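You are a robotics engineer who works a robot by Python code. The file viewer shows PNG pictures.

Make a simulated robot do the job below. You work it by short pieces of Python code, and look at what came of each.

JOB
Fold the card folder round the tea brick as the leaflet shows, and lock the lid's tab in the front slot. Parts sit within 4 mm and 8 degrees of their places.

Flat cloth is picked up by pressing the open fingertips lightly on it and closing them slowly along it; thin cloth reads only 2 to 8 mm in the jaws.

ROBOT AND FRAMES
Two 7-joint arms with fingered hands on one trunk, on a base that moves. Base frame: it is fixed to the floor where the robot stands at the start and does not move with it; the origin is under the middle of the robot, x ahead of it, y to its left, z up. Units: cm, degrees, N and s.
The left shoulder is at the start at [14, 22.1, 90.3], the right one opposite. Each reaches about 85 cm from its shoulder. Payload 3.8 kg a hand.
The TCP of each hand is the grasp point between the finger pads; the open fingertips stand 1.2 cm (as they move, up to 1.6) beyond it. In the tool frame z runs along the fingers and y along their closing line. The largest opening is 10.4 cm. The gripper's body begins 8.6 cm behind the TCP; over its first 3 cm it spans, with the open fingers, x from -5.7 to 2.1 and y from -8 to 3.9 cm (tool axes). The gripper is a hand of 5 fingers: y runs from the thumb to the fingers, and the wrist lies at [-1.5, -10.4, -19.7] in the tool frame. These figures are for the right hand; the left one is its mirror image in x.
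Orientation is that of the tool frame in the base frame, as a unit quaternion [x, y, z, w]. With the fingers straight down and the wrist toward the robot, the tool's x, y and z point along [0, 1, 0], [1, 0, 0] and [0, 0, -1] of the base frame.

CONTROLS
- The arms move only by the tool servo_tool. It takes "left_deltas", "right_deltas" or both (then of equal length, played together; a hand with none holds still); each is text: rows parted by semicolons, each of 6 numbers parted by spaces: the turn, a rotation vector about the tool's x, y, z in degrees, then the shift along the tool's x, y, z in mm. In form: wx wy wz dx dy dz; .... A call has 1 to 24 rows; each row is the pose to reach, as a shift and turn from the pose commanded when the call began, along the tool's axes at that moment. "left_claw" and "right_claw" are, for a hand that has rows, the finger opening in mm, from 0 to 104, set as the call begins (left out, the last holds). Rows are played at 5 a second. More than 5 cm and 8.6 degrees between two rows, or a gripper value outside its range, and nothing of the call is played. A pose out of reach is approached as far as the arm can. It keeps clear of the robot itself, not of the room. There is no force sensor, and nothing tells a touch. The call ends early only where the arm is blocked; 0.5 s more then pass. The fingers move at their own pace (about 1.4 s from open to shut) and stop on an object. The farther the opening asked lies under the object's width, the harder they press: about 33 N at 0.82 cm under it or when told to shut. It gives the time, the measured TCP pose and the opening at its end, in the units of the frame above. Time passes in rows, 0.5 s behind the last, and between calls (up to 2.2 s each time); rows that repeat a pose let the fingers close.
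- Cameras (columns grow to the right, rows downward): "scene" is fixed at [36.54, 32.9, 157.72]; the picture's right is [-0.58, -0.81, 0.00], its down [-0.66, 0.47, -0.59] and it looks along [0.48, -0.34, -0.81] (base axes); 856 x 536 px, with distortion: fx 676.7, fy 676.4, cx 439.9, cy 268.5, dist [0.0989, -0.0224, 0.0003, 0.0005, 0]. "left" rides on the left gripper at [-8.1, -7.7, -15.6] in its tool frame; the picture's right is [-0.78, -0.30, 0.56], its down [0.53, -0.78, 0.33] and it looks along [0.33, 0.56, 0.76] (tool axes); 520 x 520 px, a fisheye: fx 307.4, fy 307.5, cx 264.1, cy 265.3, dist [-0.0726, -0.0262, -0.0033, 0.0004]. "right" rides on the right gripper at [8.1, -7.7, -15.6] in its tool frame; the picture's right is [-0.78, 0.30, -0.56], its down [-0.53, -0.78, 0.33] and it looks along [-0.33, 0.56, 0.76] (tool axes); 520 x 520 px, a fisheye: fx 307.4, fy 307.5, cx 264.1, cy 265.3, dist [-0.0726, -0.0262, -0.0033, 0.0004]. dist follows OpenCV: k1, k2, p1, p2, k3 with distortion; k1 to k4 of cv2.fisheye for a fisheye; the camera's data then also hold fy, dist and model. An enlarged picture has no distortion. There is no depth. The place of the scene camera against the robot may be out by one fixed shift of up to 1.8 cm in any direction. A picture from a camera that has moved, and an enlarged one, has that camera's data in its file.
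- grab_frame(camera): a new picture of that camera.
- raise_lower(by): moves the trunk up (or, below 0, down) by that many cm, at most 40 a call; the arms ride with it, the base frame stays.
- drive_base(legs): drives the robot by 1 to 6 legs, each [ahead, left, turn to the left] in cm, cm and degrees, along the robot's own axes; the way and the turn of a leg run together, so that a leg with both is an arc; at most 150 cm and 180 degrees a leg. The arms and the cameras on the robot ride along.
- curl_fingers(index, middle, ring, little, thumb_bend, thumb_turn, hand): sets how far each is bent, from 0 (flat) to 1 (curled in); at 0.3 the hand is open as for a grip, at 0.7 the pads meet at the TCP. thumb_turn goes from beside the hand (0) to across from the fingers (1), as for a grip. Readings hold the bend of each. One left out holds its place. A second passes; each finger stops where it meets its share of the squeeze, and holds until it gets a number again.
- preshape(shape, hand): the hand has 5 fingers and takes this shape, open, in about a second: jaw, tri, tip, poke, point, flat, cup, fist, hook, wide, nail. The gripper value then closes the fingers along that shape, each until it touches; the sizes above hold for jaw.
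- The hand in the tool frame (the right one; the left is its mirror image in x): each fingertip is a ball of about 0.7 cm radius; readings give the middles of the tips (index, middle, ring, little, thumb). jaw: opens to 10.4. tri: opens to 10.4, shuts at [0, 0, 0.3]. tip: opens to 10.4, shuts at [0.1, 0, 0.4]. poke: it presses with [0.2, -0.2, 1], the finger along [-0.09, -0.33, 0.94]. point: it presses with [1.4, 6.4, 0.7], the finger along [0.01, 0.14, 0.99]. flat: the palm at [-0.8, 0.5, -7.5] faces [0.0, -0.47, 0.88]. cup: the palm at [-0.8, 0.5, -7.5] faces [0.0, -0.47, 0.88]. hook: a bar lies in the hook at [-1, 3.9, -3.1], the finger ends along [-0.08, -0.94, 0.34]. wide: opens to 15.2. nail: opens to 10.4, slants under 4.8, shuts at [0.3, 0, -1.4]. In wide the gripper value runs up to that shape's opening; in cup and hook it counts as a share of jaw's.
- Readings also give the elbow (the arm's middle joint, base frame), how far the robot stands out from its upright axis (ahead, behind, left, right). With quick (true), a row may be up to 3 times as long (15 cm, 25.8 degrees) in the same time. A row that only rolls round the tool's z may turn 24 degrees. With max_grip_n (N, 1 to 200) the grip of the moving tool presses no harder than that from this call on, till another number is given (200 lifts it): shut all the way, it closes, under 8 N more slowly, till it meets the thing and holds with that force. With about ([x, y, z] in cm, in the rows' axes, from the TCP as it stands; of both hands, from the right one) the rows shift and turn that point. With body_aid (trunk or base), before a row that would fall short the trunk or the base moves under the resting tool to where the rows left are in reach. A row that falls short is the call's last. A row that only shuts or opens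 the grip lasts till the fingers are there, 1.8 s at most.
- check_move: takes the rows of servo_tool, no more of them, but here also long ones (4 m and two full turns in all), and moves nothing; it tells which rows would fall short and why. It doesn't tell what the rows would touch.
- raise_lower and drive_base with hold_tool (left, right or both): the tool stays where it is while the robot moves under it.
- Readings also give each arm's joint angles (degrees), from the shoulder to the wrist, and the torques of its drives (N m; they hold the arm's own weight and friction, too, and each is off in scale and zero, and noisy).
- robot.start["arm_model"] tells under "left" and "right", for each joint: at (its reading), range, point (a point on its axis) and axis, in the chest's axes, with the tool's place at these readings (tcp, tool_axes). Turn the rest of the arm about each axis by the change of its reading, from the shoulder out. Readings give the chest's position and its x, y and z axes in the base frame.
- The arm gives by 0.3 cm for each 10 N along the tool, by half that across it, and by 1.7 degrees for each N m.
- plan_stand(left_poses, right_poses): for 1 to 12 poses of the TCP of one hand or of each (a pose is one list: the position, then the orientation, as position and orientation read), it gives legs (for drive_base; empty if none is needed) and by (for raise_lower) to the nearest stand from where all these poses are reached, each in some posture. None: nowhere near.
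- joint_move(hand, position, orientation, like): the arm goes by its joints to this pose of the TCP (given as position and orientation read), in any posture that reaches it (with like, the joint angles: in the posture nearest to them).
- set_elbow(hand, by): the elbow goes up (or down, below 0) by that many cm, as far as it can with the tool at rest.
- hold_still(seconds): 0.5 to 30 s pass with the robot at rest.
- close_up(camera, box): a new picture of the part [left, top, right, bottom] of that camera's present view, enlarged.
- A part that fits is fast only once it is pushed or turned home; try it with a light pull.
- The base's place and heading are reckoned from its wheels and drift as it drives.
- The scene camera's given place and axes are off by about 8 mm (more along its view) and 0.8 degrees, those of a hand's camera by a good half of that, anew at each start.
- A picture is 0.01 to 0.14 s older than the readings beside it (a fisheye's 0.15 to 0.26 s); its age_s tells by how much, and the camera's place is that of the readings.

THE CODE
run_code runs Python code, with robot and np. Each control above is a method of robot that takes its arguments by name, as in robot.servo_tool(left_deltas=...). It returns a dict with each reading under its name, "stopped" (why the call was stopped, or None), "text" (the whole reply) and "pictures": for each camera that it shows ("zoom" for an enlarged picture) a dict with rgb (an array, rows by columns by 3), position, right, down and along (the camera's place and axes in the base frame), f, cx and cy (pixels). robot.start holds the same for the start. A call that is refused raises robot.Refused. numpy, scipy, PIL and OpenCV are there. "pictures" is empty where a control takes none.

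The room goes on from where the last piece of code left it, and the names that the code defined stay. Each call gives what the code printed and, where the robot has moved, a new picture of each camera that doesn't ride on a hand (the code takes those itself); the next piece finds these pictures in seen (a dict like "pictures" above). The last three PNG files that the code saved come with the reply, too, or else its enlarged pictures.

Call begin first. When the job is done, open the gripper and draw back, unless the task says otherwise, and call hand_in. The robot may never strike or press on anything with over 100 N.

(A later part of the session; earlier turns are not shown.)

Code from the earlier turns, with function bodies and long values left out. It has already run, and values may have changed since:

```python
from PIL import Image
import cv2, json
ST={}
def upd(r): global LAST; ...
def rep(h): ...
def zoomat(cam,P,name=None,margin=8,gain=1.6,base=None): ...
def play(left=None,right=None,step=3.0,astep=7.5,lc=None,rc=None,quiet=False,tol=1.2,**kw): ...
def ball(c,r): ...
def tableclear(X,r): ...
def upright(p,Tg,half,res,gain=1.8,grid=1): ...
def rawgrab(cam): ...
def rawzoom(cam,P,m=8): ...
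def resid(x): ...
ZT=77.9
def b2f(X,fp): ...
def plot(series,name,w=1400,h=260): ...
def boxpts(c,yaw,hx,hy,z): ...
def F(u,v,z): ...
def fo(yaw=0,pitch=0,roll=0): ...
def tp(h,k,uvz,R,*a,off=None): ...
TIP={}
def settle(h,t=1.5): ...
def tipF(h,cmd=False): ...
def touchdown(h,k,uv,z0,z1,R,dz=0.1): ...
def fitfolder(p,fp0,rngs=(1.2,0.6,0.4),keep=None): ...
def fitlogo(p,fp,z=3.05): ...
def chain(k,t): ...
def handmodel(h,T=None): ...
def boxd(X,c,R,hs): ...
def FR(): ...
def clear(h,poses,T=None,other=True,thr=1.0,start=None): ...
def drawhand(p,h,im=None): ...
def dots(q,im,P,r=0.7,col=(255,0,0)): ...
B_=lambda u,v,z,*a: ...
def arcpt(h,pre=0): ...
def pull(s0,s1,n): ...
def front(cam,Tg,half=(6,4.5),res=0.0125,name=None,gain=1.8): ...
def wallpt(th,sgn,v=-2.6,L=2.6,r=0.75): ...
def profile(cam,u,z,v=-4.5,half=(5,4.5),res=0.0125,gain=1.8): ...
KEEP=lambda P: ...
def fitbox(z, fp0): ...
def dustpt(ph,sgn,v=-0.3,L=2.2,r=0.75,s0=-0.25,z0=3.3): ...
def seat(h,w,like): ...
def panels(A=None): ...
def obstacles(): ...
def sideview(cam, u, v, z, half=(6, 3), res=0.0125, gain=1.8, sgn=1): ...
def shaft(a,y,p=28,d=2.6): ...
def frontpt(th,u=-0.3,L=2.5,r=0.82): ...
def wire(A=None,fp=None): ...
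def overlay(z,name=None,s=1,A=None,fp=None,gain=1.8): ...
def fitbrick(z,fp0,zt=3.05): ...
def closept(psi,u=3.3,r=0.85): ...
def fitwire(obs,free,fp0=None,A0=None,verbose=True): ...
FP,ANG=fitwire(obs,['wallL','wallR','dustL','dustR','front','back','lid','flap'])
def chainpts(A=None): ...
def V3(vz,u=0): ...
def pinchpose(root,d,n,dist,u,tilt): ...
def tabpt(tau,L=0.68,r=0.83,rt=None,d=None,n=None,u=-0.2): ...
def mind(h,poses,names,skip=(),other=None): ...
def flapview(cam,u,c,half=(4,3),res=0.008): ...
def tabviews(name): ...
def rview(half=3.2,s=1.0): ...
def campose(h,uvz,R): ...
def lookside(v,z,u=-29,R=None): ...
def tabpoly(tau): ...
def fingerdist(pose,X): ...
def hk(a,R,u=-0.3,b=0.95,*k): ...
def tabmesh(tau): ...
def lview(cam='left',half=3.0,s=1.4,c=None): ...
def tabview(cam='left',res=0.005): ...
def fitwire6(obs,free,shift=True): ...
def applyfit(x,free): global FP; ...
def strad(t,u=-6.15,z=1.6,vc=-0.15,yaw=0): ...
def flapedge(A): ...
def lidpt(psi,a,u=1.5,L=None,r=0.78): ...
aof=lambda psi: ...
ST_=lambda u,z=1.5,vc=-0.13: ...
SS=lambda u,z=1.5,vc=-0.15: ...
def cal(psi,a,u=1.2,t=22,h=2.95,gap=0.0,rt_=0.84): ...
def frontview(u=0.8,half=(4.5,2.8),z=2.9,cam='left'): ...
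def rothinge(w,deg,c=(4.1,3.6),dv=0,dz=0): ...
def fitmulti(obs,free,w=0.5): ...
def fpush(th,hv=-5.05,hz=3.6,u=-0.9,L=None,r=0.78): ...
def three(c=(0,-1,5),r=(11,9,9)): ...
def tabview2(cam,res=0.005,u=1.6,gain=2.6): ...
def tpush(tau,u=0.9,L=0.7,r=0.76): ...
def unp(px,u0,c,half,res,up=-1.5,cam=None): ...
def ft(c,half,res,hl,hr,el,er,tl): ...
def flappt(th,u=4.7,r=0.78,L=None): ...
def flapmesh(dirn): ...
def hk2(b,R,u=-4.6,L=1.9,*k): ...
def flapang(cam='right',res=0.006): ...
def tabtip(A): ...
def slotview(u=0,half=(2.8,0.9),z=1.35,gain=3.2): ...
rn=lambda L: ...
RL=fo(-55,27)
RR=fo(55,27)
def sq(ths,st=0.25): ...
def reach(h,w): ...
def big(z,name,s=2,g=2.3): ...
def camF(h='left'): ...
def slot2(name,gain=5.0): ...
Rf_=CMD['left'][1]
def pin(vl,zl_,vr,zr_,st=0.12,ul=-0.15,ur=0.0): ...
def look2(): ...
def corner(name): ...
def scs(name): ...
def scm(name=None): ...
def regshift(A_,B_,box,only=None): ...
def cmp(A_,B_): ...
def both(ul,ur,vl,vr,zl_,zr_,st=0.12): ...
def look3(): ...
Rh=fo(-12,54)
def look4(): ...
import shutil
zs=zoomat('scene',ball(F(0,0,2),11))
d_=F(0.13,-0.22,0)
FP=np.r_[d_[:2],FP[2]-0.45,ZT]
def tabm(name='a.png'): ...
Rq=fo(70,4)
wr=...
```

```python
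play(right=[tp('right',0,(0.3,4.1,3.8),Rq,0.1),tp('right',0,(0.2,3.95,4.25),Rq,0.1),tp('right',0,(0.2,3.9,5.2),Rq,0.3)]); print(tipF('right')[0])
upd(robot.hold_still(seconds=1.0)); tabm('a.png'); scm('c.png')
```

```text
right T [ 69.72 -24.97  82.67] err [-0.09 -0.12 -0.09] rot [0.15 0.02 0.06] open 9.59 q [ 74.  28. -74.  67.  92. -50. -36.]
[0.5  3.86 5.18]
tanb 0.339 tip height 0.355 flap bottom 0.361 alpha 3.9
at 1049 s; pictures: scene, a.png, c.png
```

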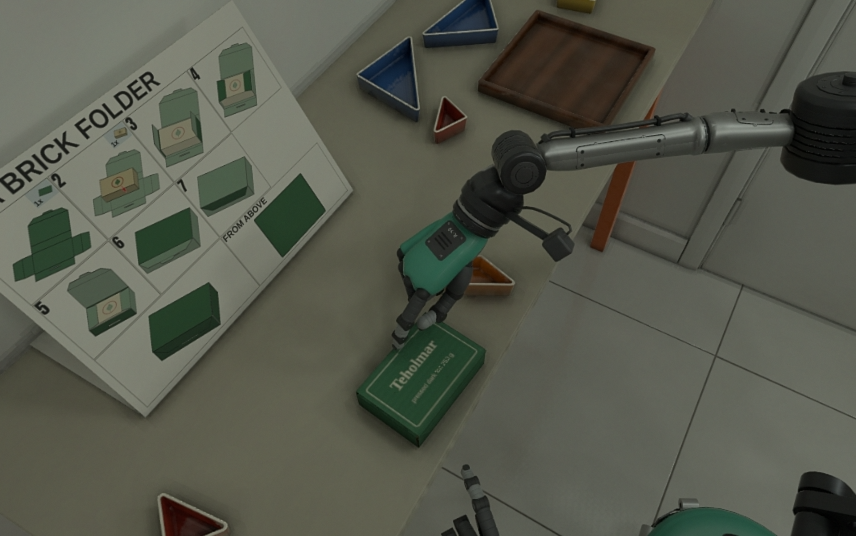

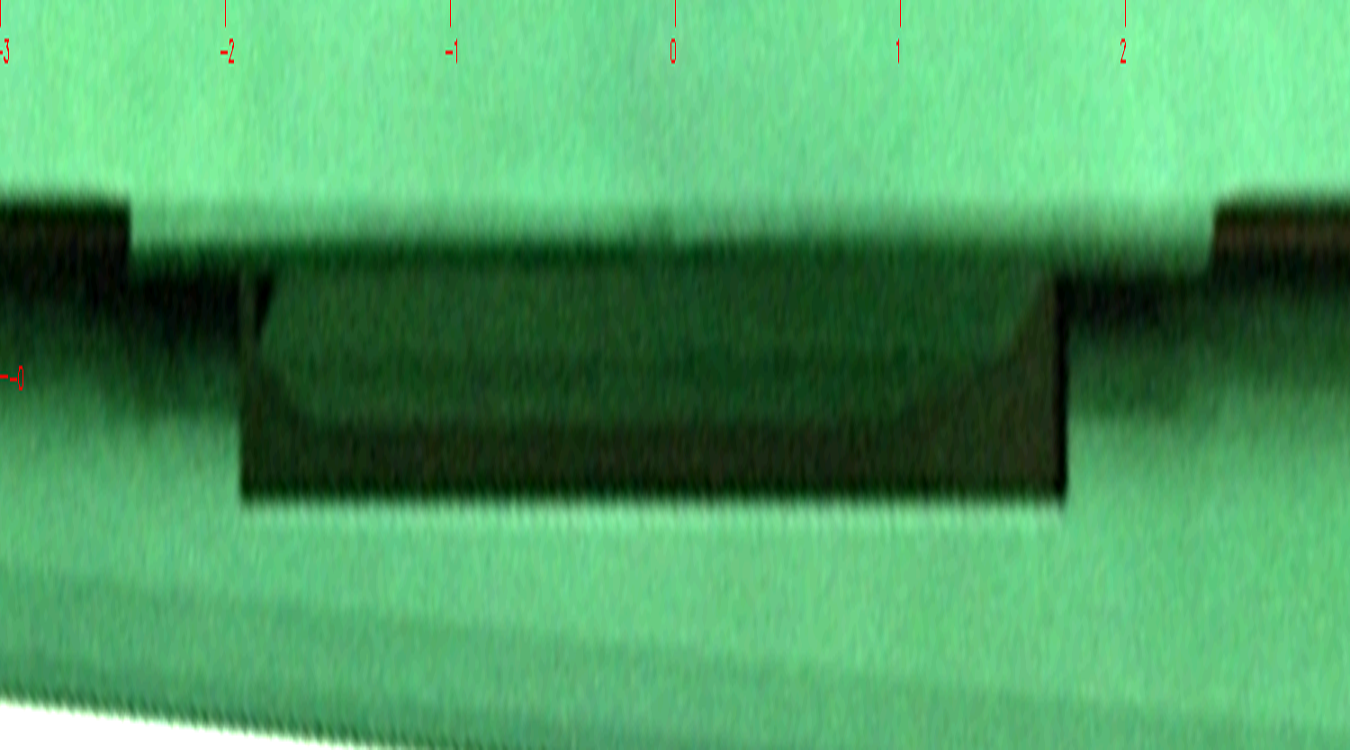

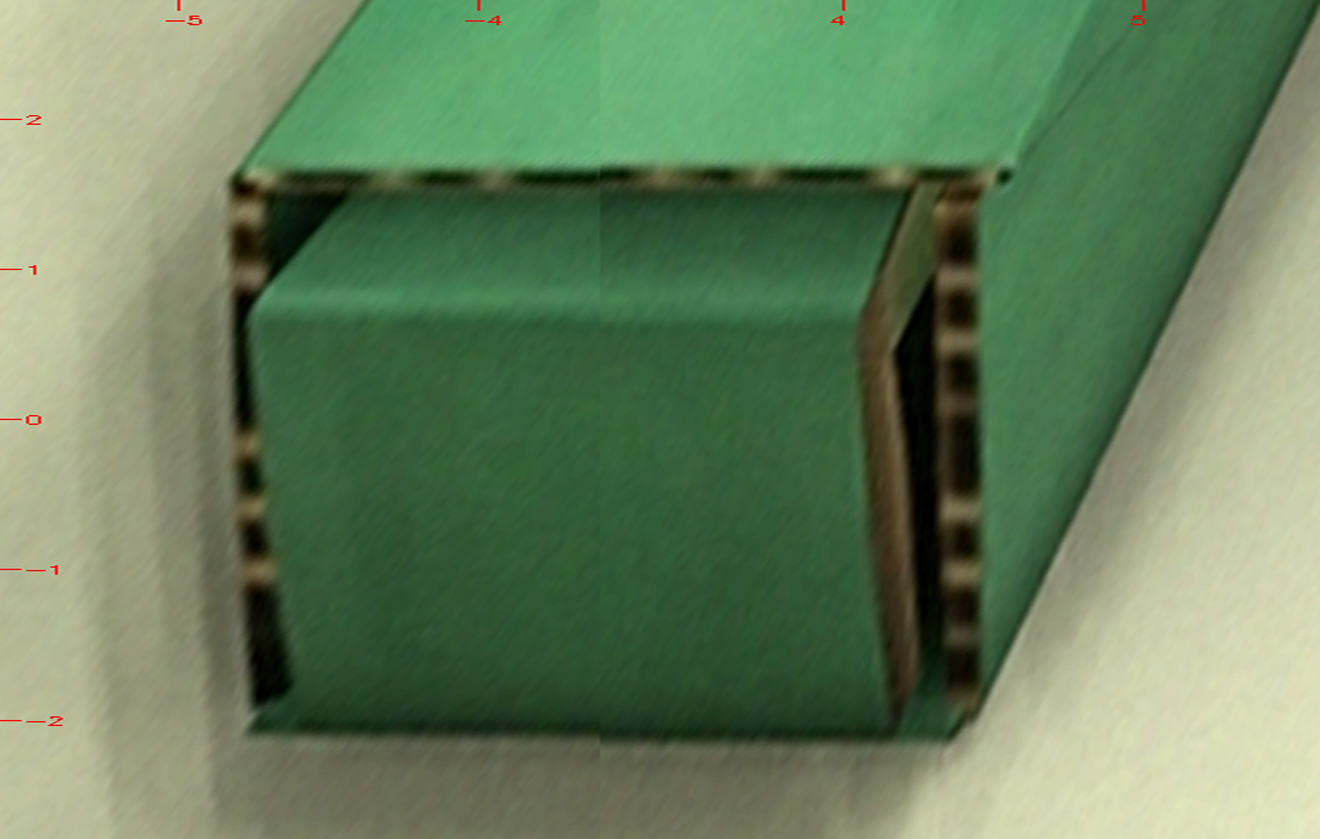

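```python
play(right=[tp('right',0,(0.2,3.9,7),Rq),tp('right',0,(6,1,11),Rq),tp('right',0,(14,-5,12),RR)],quiet=True)
tabm('a.png')
def goside():
    for z_,u_,R_ in ((14,-24,fo(-58,30)),(15,-22,fo(-58,30)),(14,-24,fo(-50,35)),(15,-22,fo(-50,35)),(17,-20,fo(-50,35))):
        w=lookside(-5.2,z_,u_,R_)
        wl=[tp('left',0,(-12,0,10),RL),w]
        if reach('left',wl): clear('left',wl,thr=2.0); play(left=wl); upd(robot.hold_still(seconds=0.6)); return
    print('no side pose')
wl=[tp('left',0,(-5,-11,5),Rf_),tp('left',0,(-8,-8,10),fo(-45,45)),tp('left',0,(-12,0,10),RL)]
clear('left',wl,thr=2.0); play(left=wl); goside()
Image.fromarray(flapview('left',-6.79,(-3.6,2.0),half=(3,2.2),res=0.005)).save('b.png')
Image.fromarray(sideview('left',-6.79,-0.2,1.8,half=(6,2.6),res=0.009,sgn=-1,gain=2.4)).save('c.png'); print(camF())
```

```text
tanb 0.337 tip height 0.351 flap bottom 0.358 alpha 3.8
left clearance {}
left T [67.42 -0.56 84.88] err [-0.03 -0.05 -0.13] rot [ 0.08  0.28 -0.2 ] open 0.0 q [ 46.  48. -41.  78. 114. -50. -68.]
left clearance {}
left T [80.07 -3.85 84.44] err [ 0.01 -0.12 -0.1 ] rot [-0.03 -0.18 -0.06] open 0.0 q [ 68.  18. -36.  23. 116. -59. -93.]
[-21.84  -5.19  14.82]
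at 1057 s; pictures: scene, a.png, b.png, c.png
```

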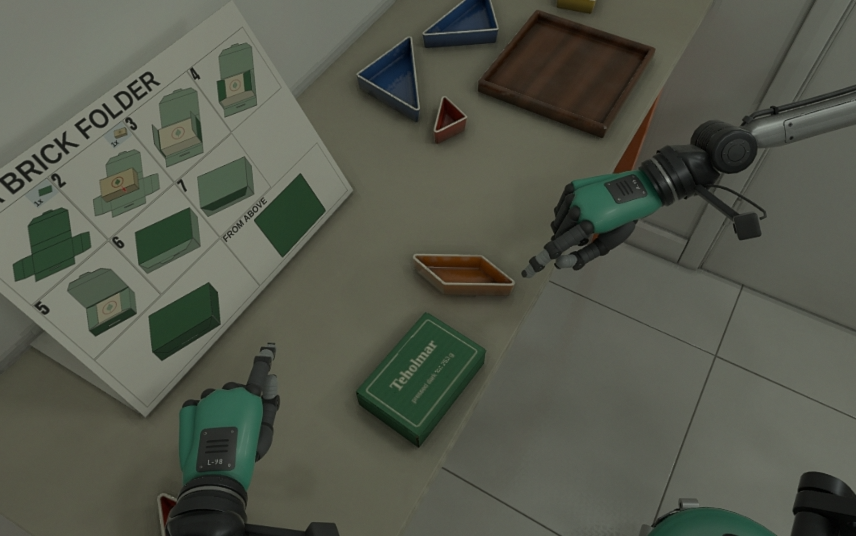

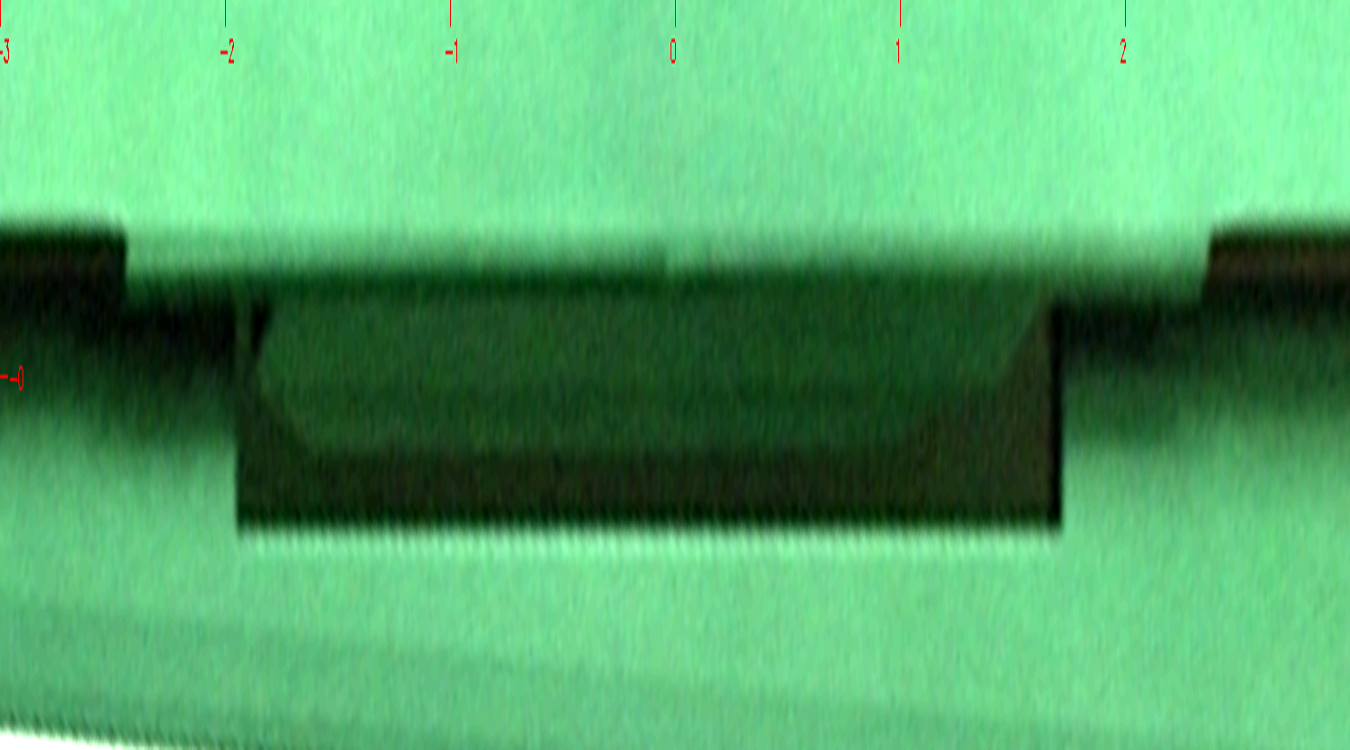

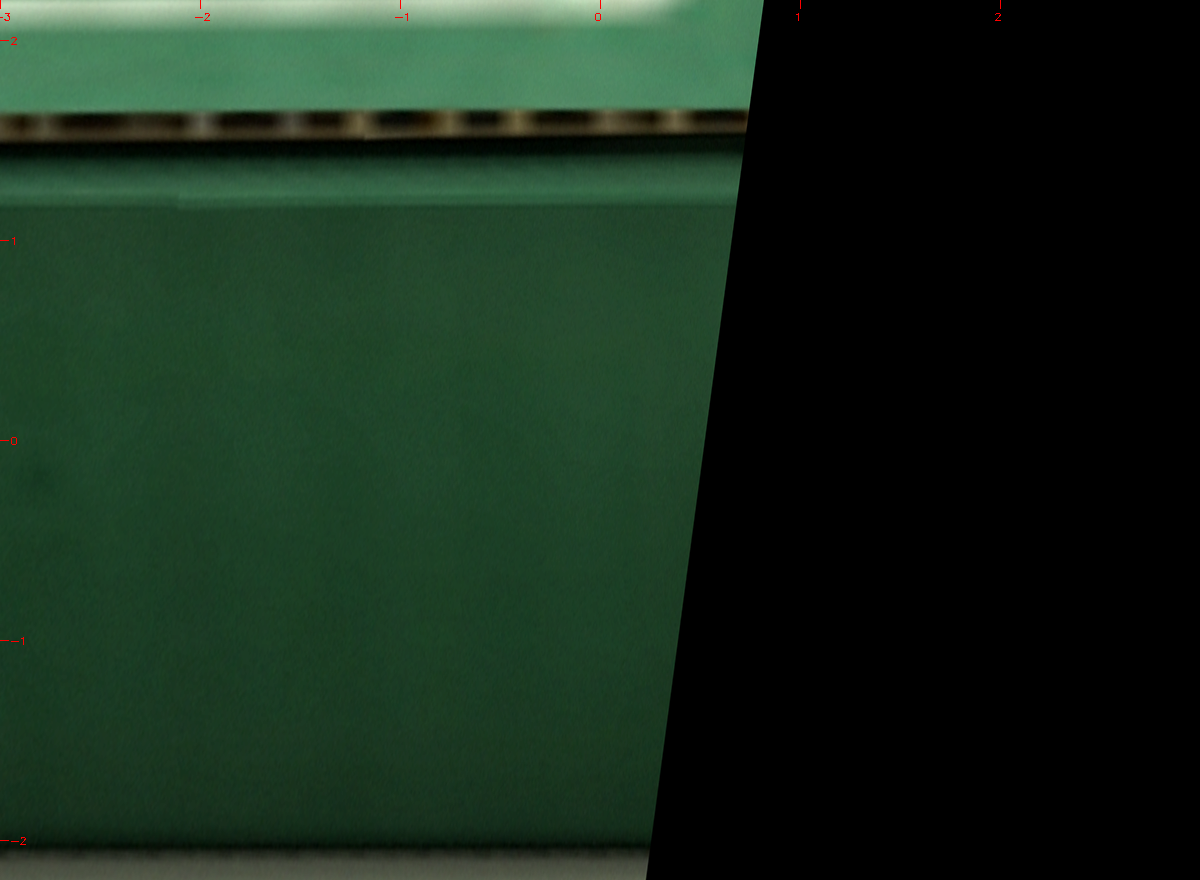

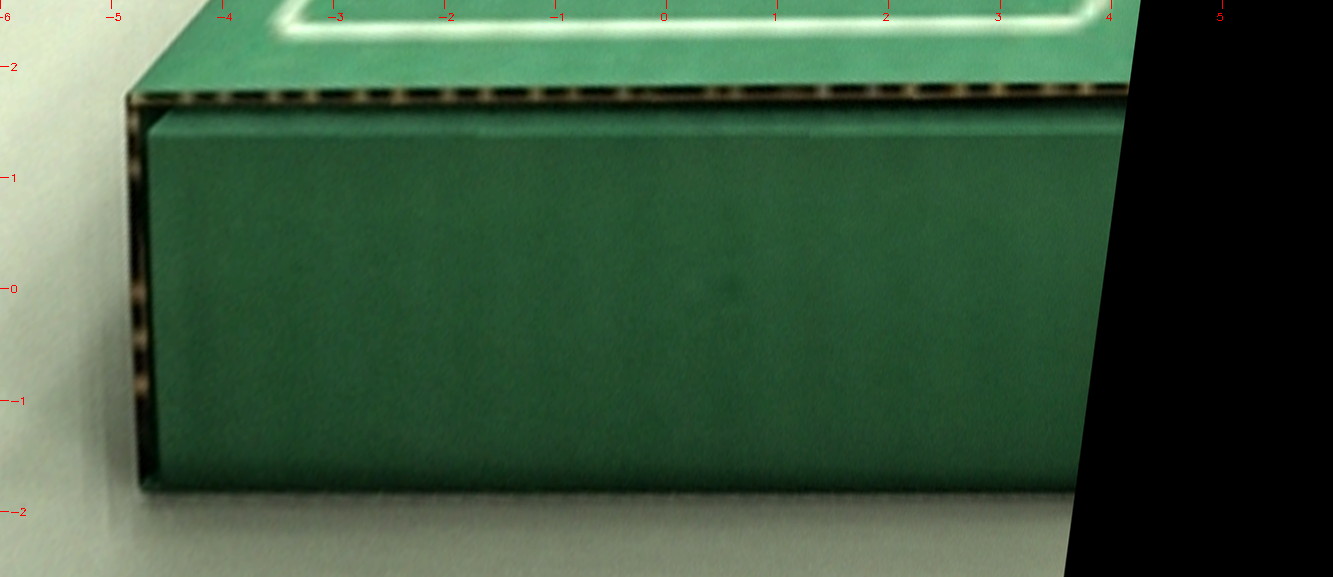

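```python
import inspect
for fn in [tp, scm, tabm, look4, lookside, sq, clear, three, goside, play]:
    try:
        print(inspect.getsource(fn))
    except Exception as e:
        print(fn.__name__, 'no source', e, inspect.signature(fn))
print(FP, ANG)
rep()
```

```text
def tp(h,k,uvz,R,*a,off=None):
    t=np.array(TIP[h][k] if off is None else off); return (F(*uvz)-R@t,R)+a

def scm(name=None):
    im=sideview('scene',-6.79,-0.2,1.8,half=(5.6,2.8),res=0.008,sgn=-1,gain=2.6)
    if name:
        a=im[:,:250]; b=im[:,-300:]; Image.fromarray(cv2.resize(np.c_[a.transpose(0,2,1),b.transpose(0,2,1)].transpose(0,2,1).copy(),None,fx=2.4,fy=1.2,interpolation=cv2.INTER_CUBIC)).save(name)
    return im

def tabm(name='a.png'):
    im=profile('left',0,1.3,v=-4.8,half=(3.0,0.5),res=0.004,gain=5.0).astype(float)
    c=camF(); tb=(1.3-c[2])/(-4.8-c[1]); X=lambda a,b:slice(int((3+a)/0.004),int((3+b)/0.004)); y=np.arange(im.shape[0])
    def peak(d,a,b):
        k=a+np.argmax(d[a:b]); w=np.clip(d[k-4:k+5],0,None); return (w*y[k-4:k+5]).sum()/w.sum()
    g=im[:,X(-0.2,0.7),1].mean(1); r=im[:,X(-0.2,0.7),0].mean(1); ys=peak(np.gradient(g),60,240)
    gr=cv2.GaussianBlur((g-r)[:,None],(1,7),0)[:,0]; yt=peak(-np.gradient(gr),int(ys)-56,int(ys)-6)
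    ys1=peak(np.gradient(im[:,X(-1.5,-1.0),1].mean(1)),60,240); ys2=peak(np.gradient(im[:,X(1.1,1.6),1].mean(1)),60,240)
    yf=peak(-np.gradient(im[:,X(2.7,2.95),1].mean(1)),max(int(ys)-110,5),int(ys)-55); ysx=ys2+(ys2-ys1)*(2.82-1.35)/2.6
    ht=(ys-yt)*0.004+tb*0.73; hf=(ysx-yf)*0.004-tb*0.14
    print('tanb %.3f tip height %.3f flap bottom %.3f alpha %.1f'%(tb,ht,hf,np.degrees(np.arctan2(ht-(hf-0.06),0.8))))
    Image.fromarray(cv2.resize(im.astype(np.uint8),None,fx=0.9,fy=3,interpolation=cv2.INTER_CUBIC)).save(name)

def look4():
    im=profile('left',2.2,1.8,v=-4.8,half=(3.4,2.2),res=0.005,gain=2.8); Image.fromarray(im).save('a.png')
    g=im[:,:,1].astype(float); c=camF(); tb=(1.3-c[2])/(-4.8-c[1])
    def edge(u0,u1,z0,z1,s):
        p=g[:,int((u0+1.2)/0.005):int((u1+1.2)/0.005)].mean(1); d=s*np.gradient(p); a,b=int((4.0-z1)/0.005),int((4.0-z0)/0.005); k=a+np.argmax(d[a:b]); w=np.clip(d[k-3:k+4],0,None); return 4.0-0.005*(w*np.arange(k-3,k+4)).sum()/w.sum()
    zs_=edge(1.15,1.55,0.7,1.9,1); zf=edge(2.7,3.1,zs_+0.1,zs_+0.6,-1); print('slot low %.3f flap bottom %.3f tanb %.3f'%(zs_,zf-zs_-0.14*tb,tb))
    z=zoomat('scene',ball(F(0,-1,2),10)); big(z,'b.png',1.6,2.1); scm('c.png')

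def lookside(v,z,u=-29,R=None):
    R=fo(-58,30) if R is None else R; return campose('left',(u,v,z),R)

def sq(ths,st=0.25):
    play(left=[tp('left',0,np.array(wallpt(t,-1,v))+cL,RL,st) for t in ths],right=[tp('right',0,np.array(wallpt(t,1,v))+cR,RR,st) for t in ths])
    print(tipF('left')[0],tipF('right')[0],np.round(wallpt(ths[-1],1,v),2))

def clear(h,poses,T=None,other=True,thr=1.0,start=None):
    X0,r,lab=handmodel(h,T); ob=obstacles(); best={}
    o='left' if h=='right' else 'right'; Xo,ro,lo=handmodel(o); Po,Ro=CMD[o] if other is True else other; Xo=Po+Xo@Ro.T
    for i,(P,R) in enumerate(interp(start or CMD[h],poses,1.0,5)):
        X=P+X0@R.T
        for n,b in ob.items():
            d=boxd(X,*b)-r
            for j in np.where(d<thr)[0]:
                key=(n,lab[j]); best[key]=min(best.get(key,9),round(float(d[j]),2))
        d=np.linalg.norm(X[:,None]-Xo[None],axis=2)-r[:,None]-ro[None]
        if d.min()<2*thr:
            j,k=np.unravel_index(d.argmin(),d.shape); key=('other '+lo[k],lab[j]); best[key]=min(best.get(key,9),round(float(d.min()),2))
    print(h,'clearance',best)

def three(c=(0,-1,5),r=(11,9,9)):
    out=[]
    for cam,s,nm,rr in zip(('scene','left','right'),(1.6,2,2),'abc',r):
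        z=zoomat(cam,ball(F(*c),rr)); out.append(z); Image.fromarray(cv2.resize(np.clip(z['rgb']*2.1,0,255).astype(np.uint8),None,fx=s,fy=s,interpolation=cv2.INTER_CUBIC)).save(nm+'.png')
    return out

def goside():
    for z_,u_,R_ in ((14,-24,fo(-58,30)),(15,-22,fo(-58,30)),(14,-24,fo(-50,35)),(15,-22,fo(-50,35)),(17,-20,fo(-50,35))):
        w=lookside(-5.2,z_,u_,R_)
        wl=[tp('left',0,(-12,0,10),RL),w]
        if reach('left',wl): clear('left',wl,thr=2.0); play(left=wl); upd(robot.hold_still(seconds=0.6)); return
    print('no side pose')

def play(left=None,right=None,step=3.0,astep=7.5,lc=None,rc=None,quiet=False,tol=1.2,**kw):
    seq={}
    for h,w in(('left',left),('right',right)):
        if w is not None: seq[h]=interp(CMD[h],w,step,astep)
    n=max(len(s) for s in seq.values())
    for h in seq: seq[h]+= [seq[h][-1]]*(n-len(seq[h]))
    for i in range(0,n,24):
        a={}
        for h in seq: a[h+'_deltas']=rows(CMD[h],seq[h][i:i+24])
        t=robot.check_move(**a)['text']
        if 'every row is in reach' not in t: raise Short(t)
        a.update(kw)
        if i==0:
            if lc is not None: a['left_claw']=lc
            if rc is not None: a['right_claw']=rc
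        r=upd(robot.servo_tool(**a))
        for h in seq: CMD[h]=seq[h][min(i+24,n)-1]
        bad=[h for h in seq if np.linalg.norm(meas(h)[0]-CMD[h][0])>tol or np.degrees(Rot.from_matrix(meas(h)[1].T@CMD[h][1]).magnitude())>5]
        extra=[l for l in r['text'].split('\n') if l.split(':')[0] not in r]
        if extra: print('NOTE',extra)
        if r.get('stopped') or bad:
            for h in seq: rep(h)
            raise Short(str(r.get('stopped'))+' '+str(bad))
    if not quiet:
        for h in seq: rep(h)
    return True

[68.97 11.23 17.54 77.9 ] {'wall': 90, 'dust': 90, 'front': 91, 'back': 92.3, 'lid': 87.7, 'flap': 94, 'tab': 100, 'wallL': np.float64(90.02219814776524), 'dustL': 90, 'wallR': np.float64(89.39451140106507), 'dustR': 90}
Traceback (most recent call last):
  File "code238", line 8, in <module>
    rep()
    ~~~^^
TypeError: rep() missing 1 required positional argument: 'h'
at 1057 s; pictures: none, as the robot has not moved
```

```python
ANG.update(back=89,lid=91,flap=86,front=90)
wl=[tp('left',0,(-12,0,10),RL),tp('left',0,(-8,-8,10),fo(-45,45)),tp('left',0,(-5,-11,5),Rf_),tp('left',0,(-5.5,-10.8,-1.2),Rf_)]
print(reach('left',wl)); clear('left',wl,thr=1.5)
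```

```text
True
left clearance {}
at 1057 s; pictures: scene
```

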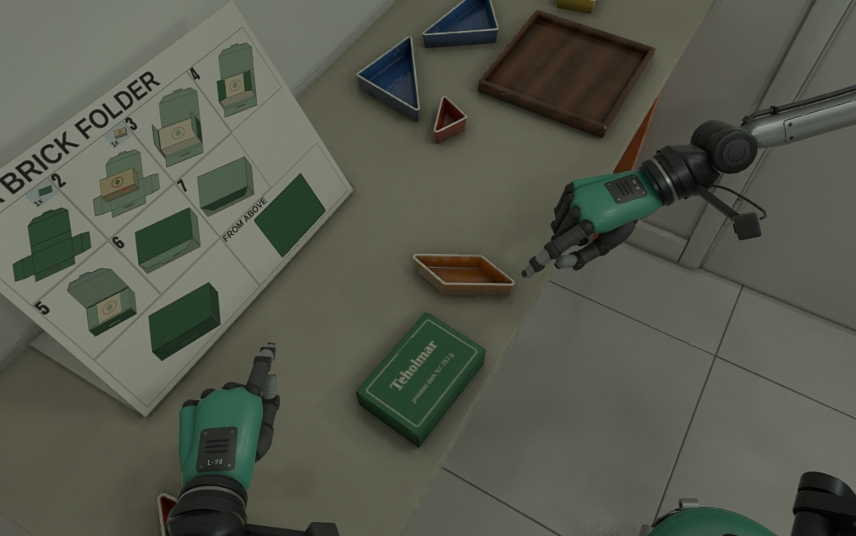

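```python
play(left=wl); upd(robot.hold_still(seconds=0.6))
tabm('a.png'); scm('c.png')
z=zoomat('left',ball(F(0,-4.8,1.8),8)); big(z,'b.png',2,2.6)
print(TIP)
```

```text
left T [56.34 -8.64 70.99] err [-0.02 -0.03 -0.  ] rot [ 0.16 -0.15 -0.11] open 0.0 q [  -1.    8.   -3.   74.  140.  -53. -137.]
tanb 0.338 tip height 0.351 flap bottom 0.359 alpha 3.7
{'left': array([[-1.39,  6.21, -0.08],
       [ 0.87, -0.68, -5.78],
       [ 2.6 , -0.88, -6.31],
       [ 3.73, -0.95, -6.81],
       [-1.75,  3.1 , -2.74]]), 'right': array([[ 1.4 ,  6.34,  0.1 ],
       [-0.99, -0.67, -5.88],
       [-2.53, -0.97, -6.19],
       [-3.7 , -1.07, -6.71],
       [ 1.69,  2.97, -2.77]])}
at 1061 s; pictures: scene, a.png, c.png, b.png
```

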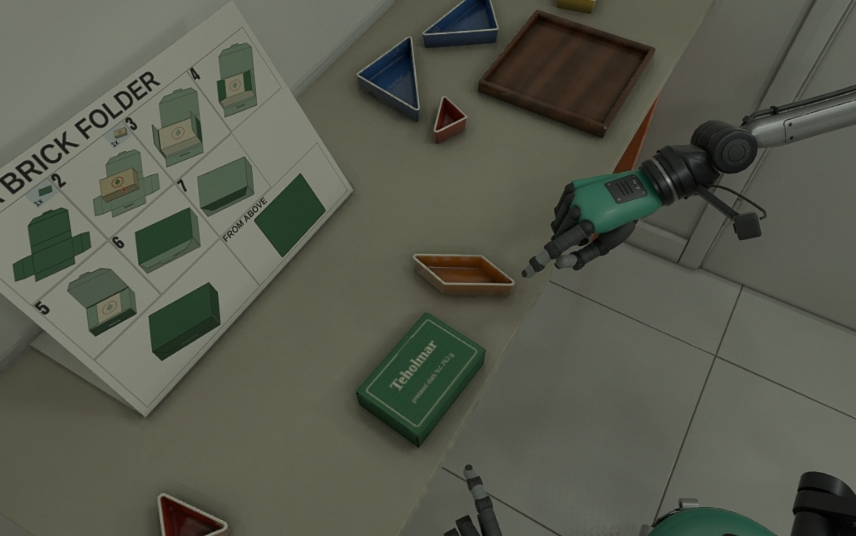

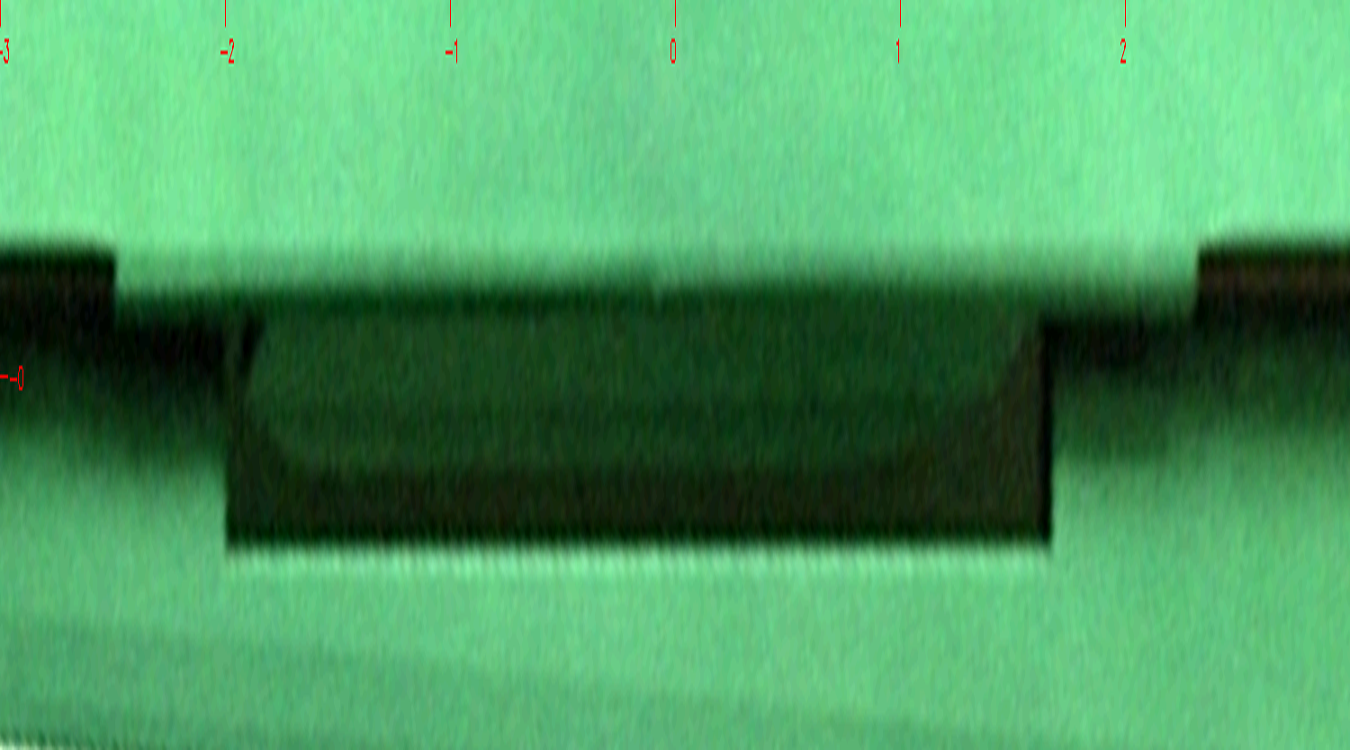

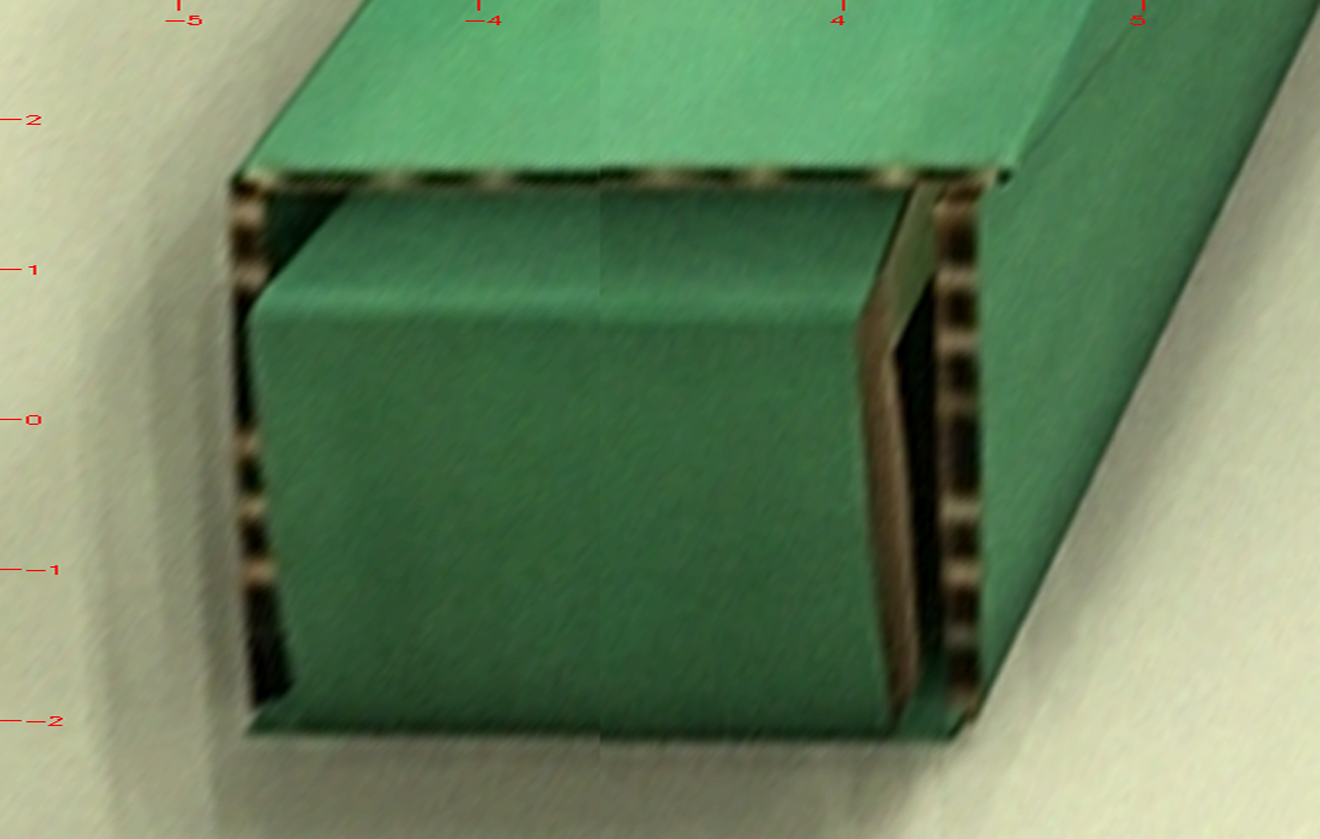

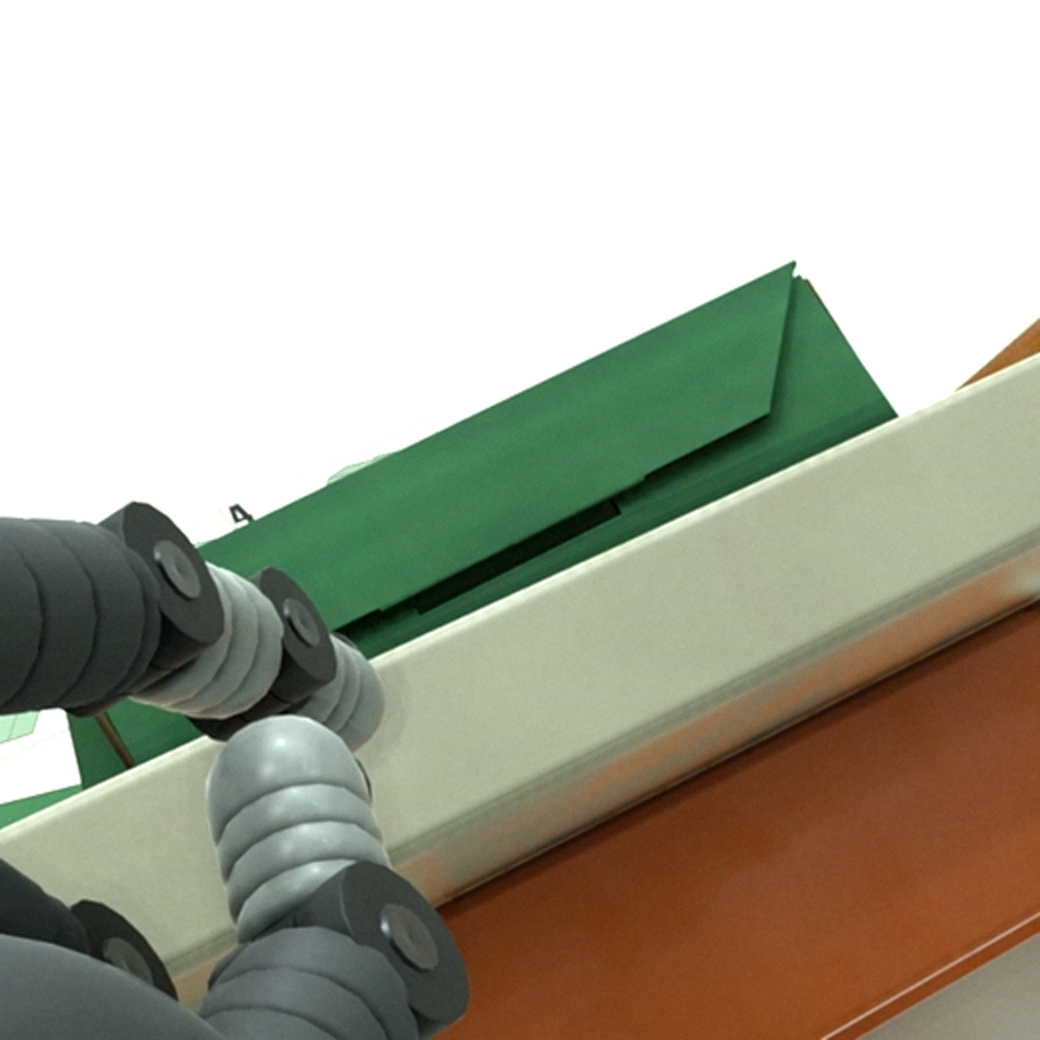

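```python
zs=zoomat('scene',ball(F(0,-1,2),10))
for R_ in (fo(-12,54),fo(-12,60),fo(-12,64),fo(-20,64),fo(-20,68)):
    wl=[tp('left',0,(-5.5,-11.5,1.5),Rf_),tp('left',0,(-3,-11.5,2.5),Rf_),tp('left',0,(0,-9,2.0),R_),tp('left',0,(-0.15,-6.4,0.85),R_),tp('left',0,(-0.15,-5.5,0.8),R_,1.0)]
    print(reach('left',wl)); clear('left',wl,thr=1.0)
```

```text
True
left clearance {('table', 'i3'): 0.41, ('table', 'i3T'): 0.11, ('front', 'i3T'): -0.07, ('flap', 'i3'): 0.04, ('flap', 'i3T'): 0.03, ('tab', 'i3'): 0.09, ('tab', 'i3T'): 0.01, ('brick', 'i3T'): 0.99, ('front', 'i3'): 0.23, ('flap', 'i2'): 0.85, ('tab', 'i2'): 0.96}
True
left clearance {('table', 'i3'): 0.39, ('table', 'i3T'): 0.12, ('front', 'i3T'): -0.07, ('flap', 'i3'): 0.08, ('flap', 'i3T'): 0.02, ('tab', 'i3'): 0.13, ('tab', 'i3T'): -0.0, ('brick', 'i3T'): 0.99, ('front', 'i3'): 0.26, ('flap', 'i2'): 0.96}
False
left clearance {('table', 'i3'): 0.37, ('table', 'i3T'): 0.13, ('front', 'i3T'): -0.07, ('flap', 'i3'): 0.1, ('flap', 'i3T'): 0.02, ('tab', 'i3T'): -0.01, ('brick', 'i3T'): 0.99, ('front', 'i3'): 0.28, ('tab', 'i3'): 0.15}
True
left clearance {('table', 'i3'): 0.37, ('table', 'i3T'): 0.13, ('front', 'i3T'): -0.06, ('flap', 'i3'): 0.1, ('flap', 'i3T'): 0.02, ('tab', 'i3T'): -0.0, ('table', 'm1'): 0.89, ('table', 'r1'): 0.71, ('brick', 'i3T'): 1.0, ('front', 'i3'): 0.27, ('flap', 'i2'): 0.96, ('tab', 'i3'): 0.14}
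True
left clearance {('table', 'i3'): 0.35, ('table', 'i3T'): 0.14, ('front', 'i3T'): -0.06, ('flap', 'i3'): 0.12, ('flap', 'i3T'): 0.02, ('tab', 'i3T'): -0.0, ('table', 'i2'): 0.92, ('table', 'm1'): 0.77, ('table', 'r1'): 0.58, ('table', 'l1'): 0.97, ('brick', 'i3T'): 1.0, ('front', 'i3'): 0.29, ('tab', 'i3'): 0.16}
at 1061 s; pictures: scene, 2312_zoom.png
```

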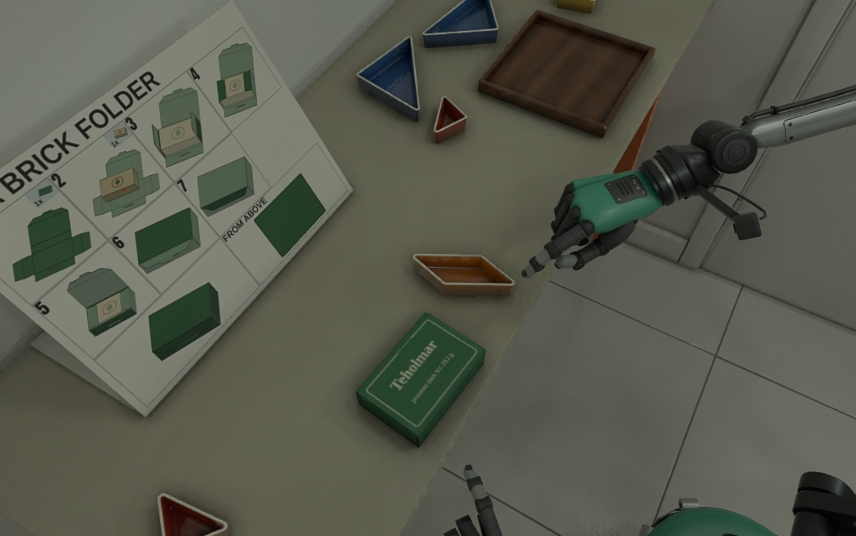

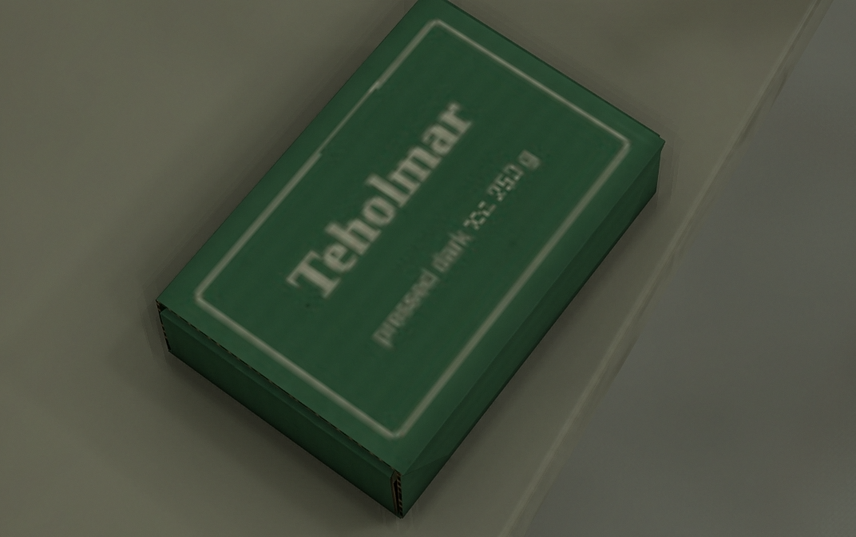

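```python
import os,glob
print(os.getcwd()); fs=sorted(glob.glob('*.png')); print(len(fs),fs[-20:])
big(zoomat('scene',ball(F(0,1,3.6),5)),'a.png',1.4,2.2)
old=[(k,v['rgb'].shape,np.round(v['position'],1)) for k,v in list(globals().items()) if isinstance(v,dict) and 'rgb' in v]
print(old)
```

```text
/workdir/runs/start0
7 ['a.png', 'b.png', 'c.png', 'd.png', 'left.png', 'right.png', 'scene.png']
[('z1', (537, 856, 3), array([ 38.2,  31.8, 155.2])), ('zf', (537, 856, 3), array([ 36.5,  32.9, 157.7])), ('L0', (520, 520, 3), array([ 36.4,  10. , 115.4])), ('S0', (536, 856, 3), array([ 36.5,  32.9, 157.7])), ('zl', (520, 520, 3), array([36.6, 10.9, 70.4])), ('zr', (520, 520, 3), array([ 55.4, -21. ,  98. ])), ('zb', (537, 856, 3), array([ 36.5,  32.9, 157.7])), ('L1', (520, 520, 3), array([ 46.2,  22.8, 112.7])), ('R1', (520, 520, 3), array([ 67.3,  -2. , 112.5])), ('z', (520, 520, 3), array([35.9, 11.6, 70.2])), ('zg', (520, 520, 3), array([44. , 33.5, 82.9])), ('bg', (520, 520, 3), array([44. , 33.5, 82.9])), ('z2', (520, 520, 3), array([48.7,  0.2, 95.1])), ('zr1', (520, 520, 3), array([59.4, 13.1, 93.8])), ('zfc', (537, 856, 3), array([ 38.2,  31.8, 155.2])), ('zbc', (537, 856, 3), array([ 38.2,  31.8, 155.2])), ('S0c', (536, 856, 3), array([ 38.2,  31.8, 155.2])), ('zb0', (520, 520, 3), array([77. , -6.2, 96. ])), ('zb1', (520, 520, 3), array([ 77. ,  -6.2, 103.3])), ('zs', (537, 856, 3), array([ 38.2,  31.8, 155.2]))]
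at 1061 s; pictures: a.png
```

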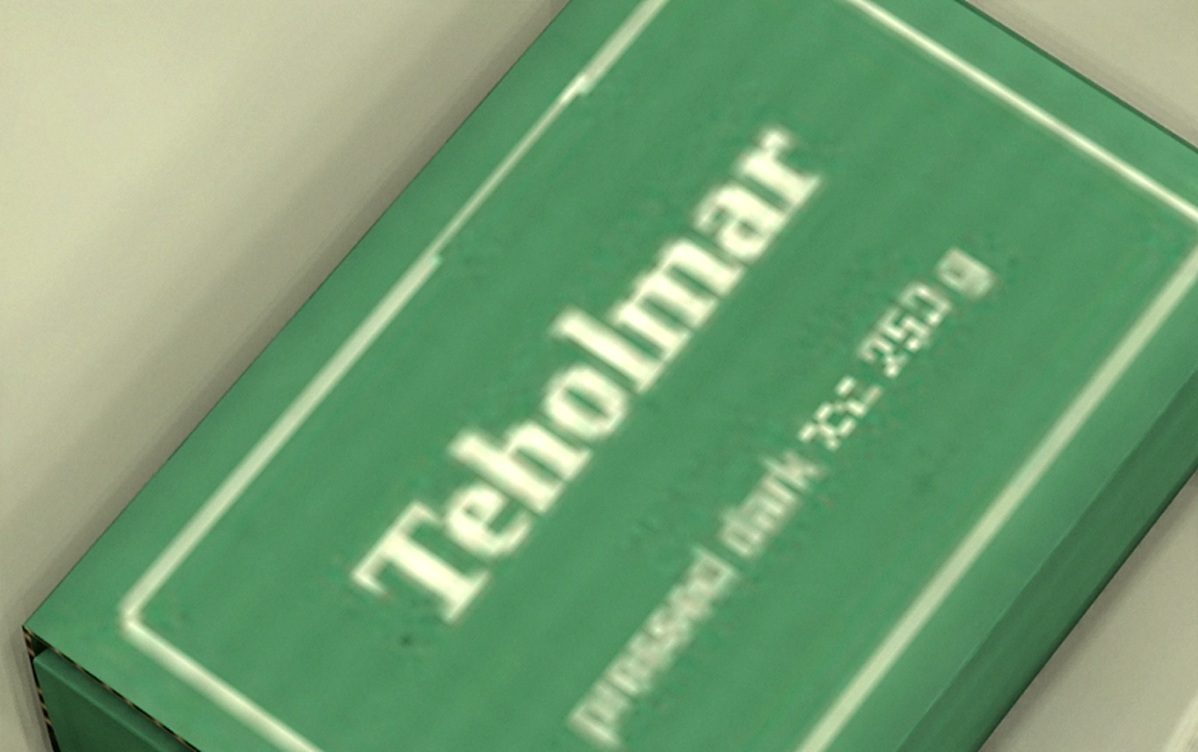

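```python
Rk=fo(-15,62)
wl=[tp('left',0,(-5.5,-11.5,1.5),Rf_),tp('left',0,(-3,-11.5,2.5),Rf_),tp('left',0,(0,-9,2.0),Rk),tp('left',0,(-0.15,-6.4,0.88),Rk,1.0),tp('left',0,(-0.15,-5.8,0.82),Rk,0.3)]
print(reach('left',wl)); play(left=wl); upd(robot.hold_still(seconds=0.5)); print(tipF('left')[0]); look4()
```

```text
True
left T [ 59.68 -14.78  73.11] err [ 0.02 -0.02 -0.09] rot [-0.17  0.09 -0.01] open 0.0 q [  -4.   -2.  -10.   84.  153.  -29. -158.]
[-0.09 -5.69  0.75]
slot low 1.106 flap bottom 0.346 tanb 0.248
at 1064 s; pictures: scene, a.png, b.png, c.png
```

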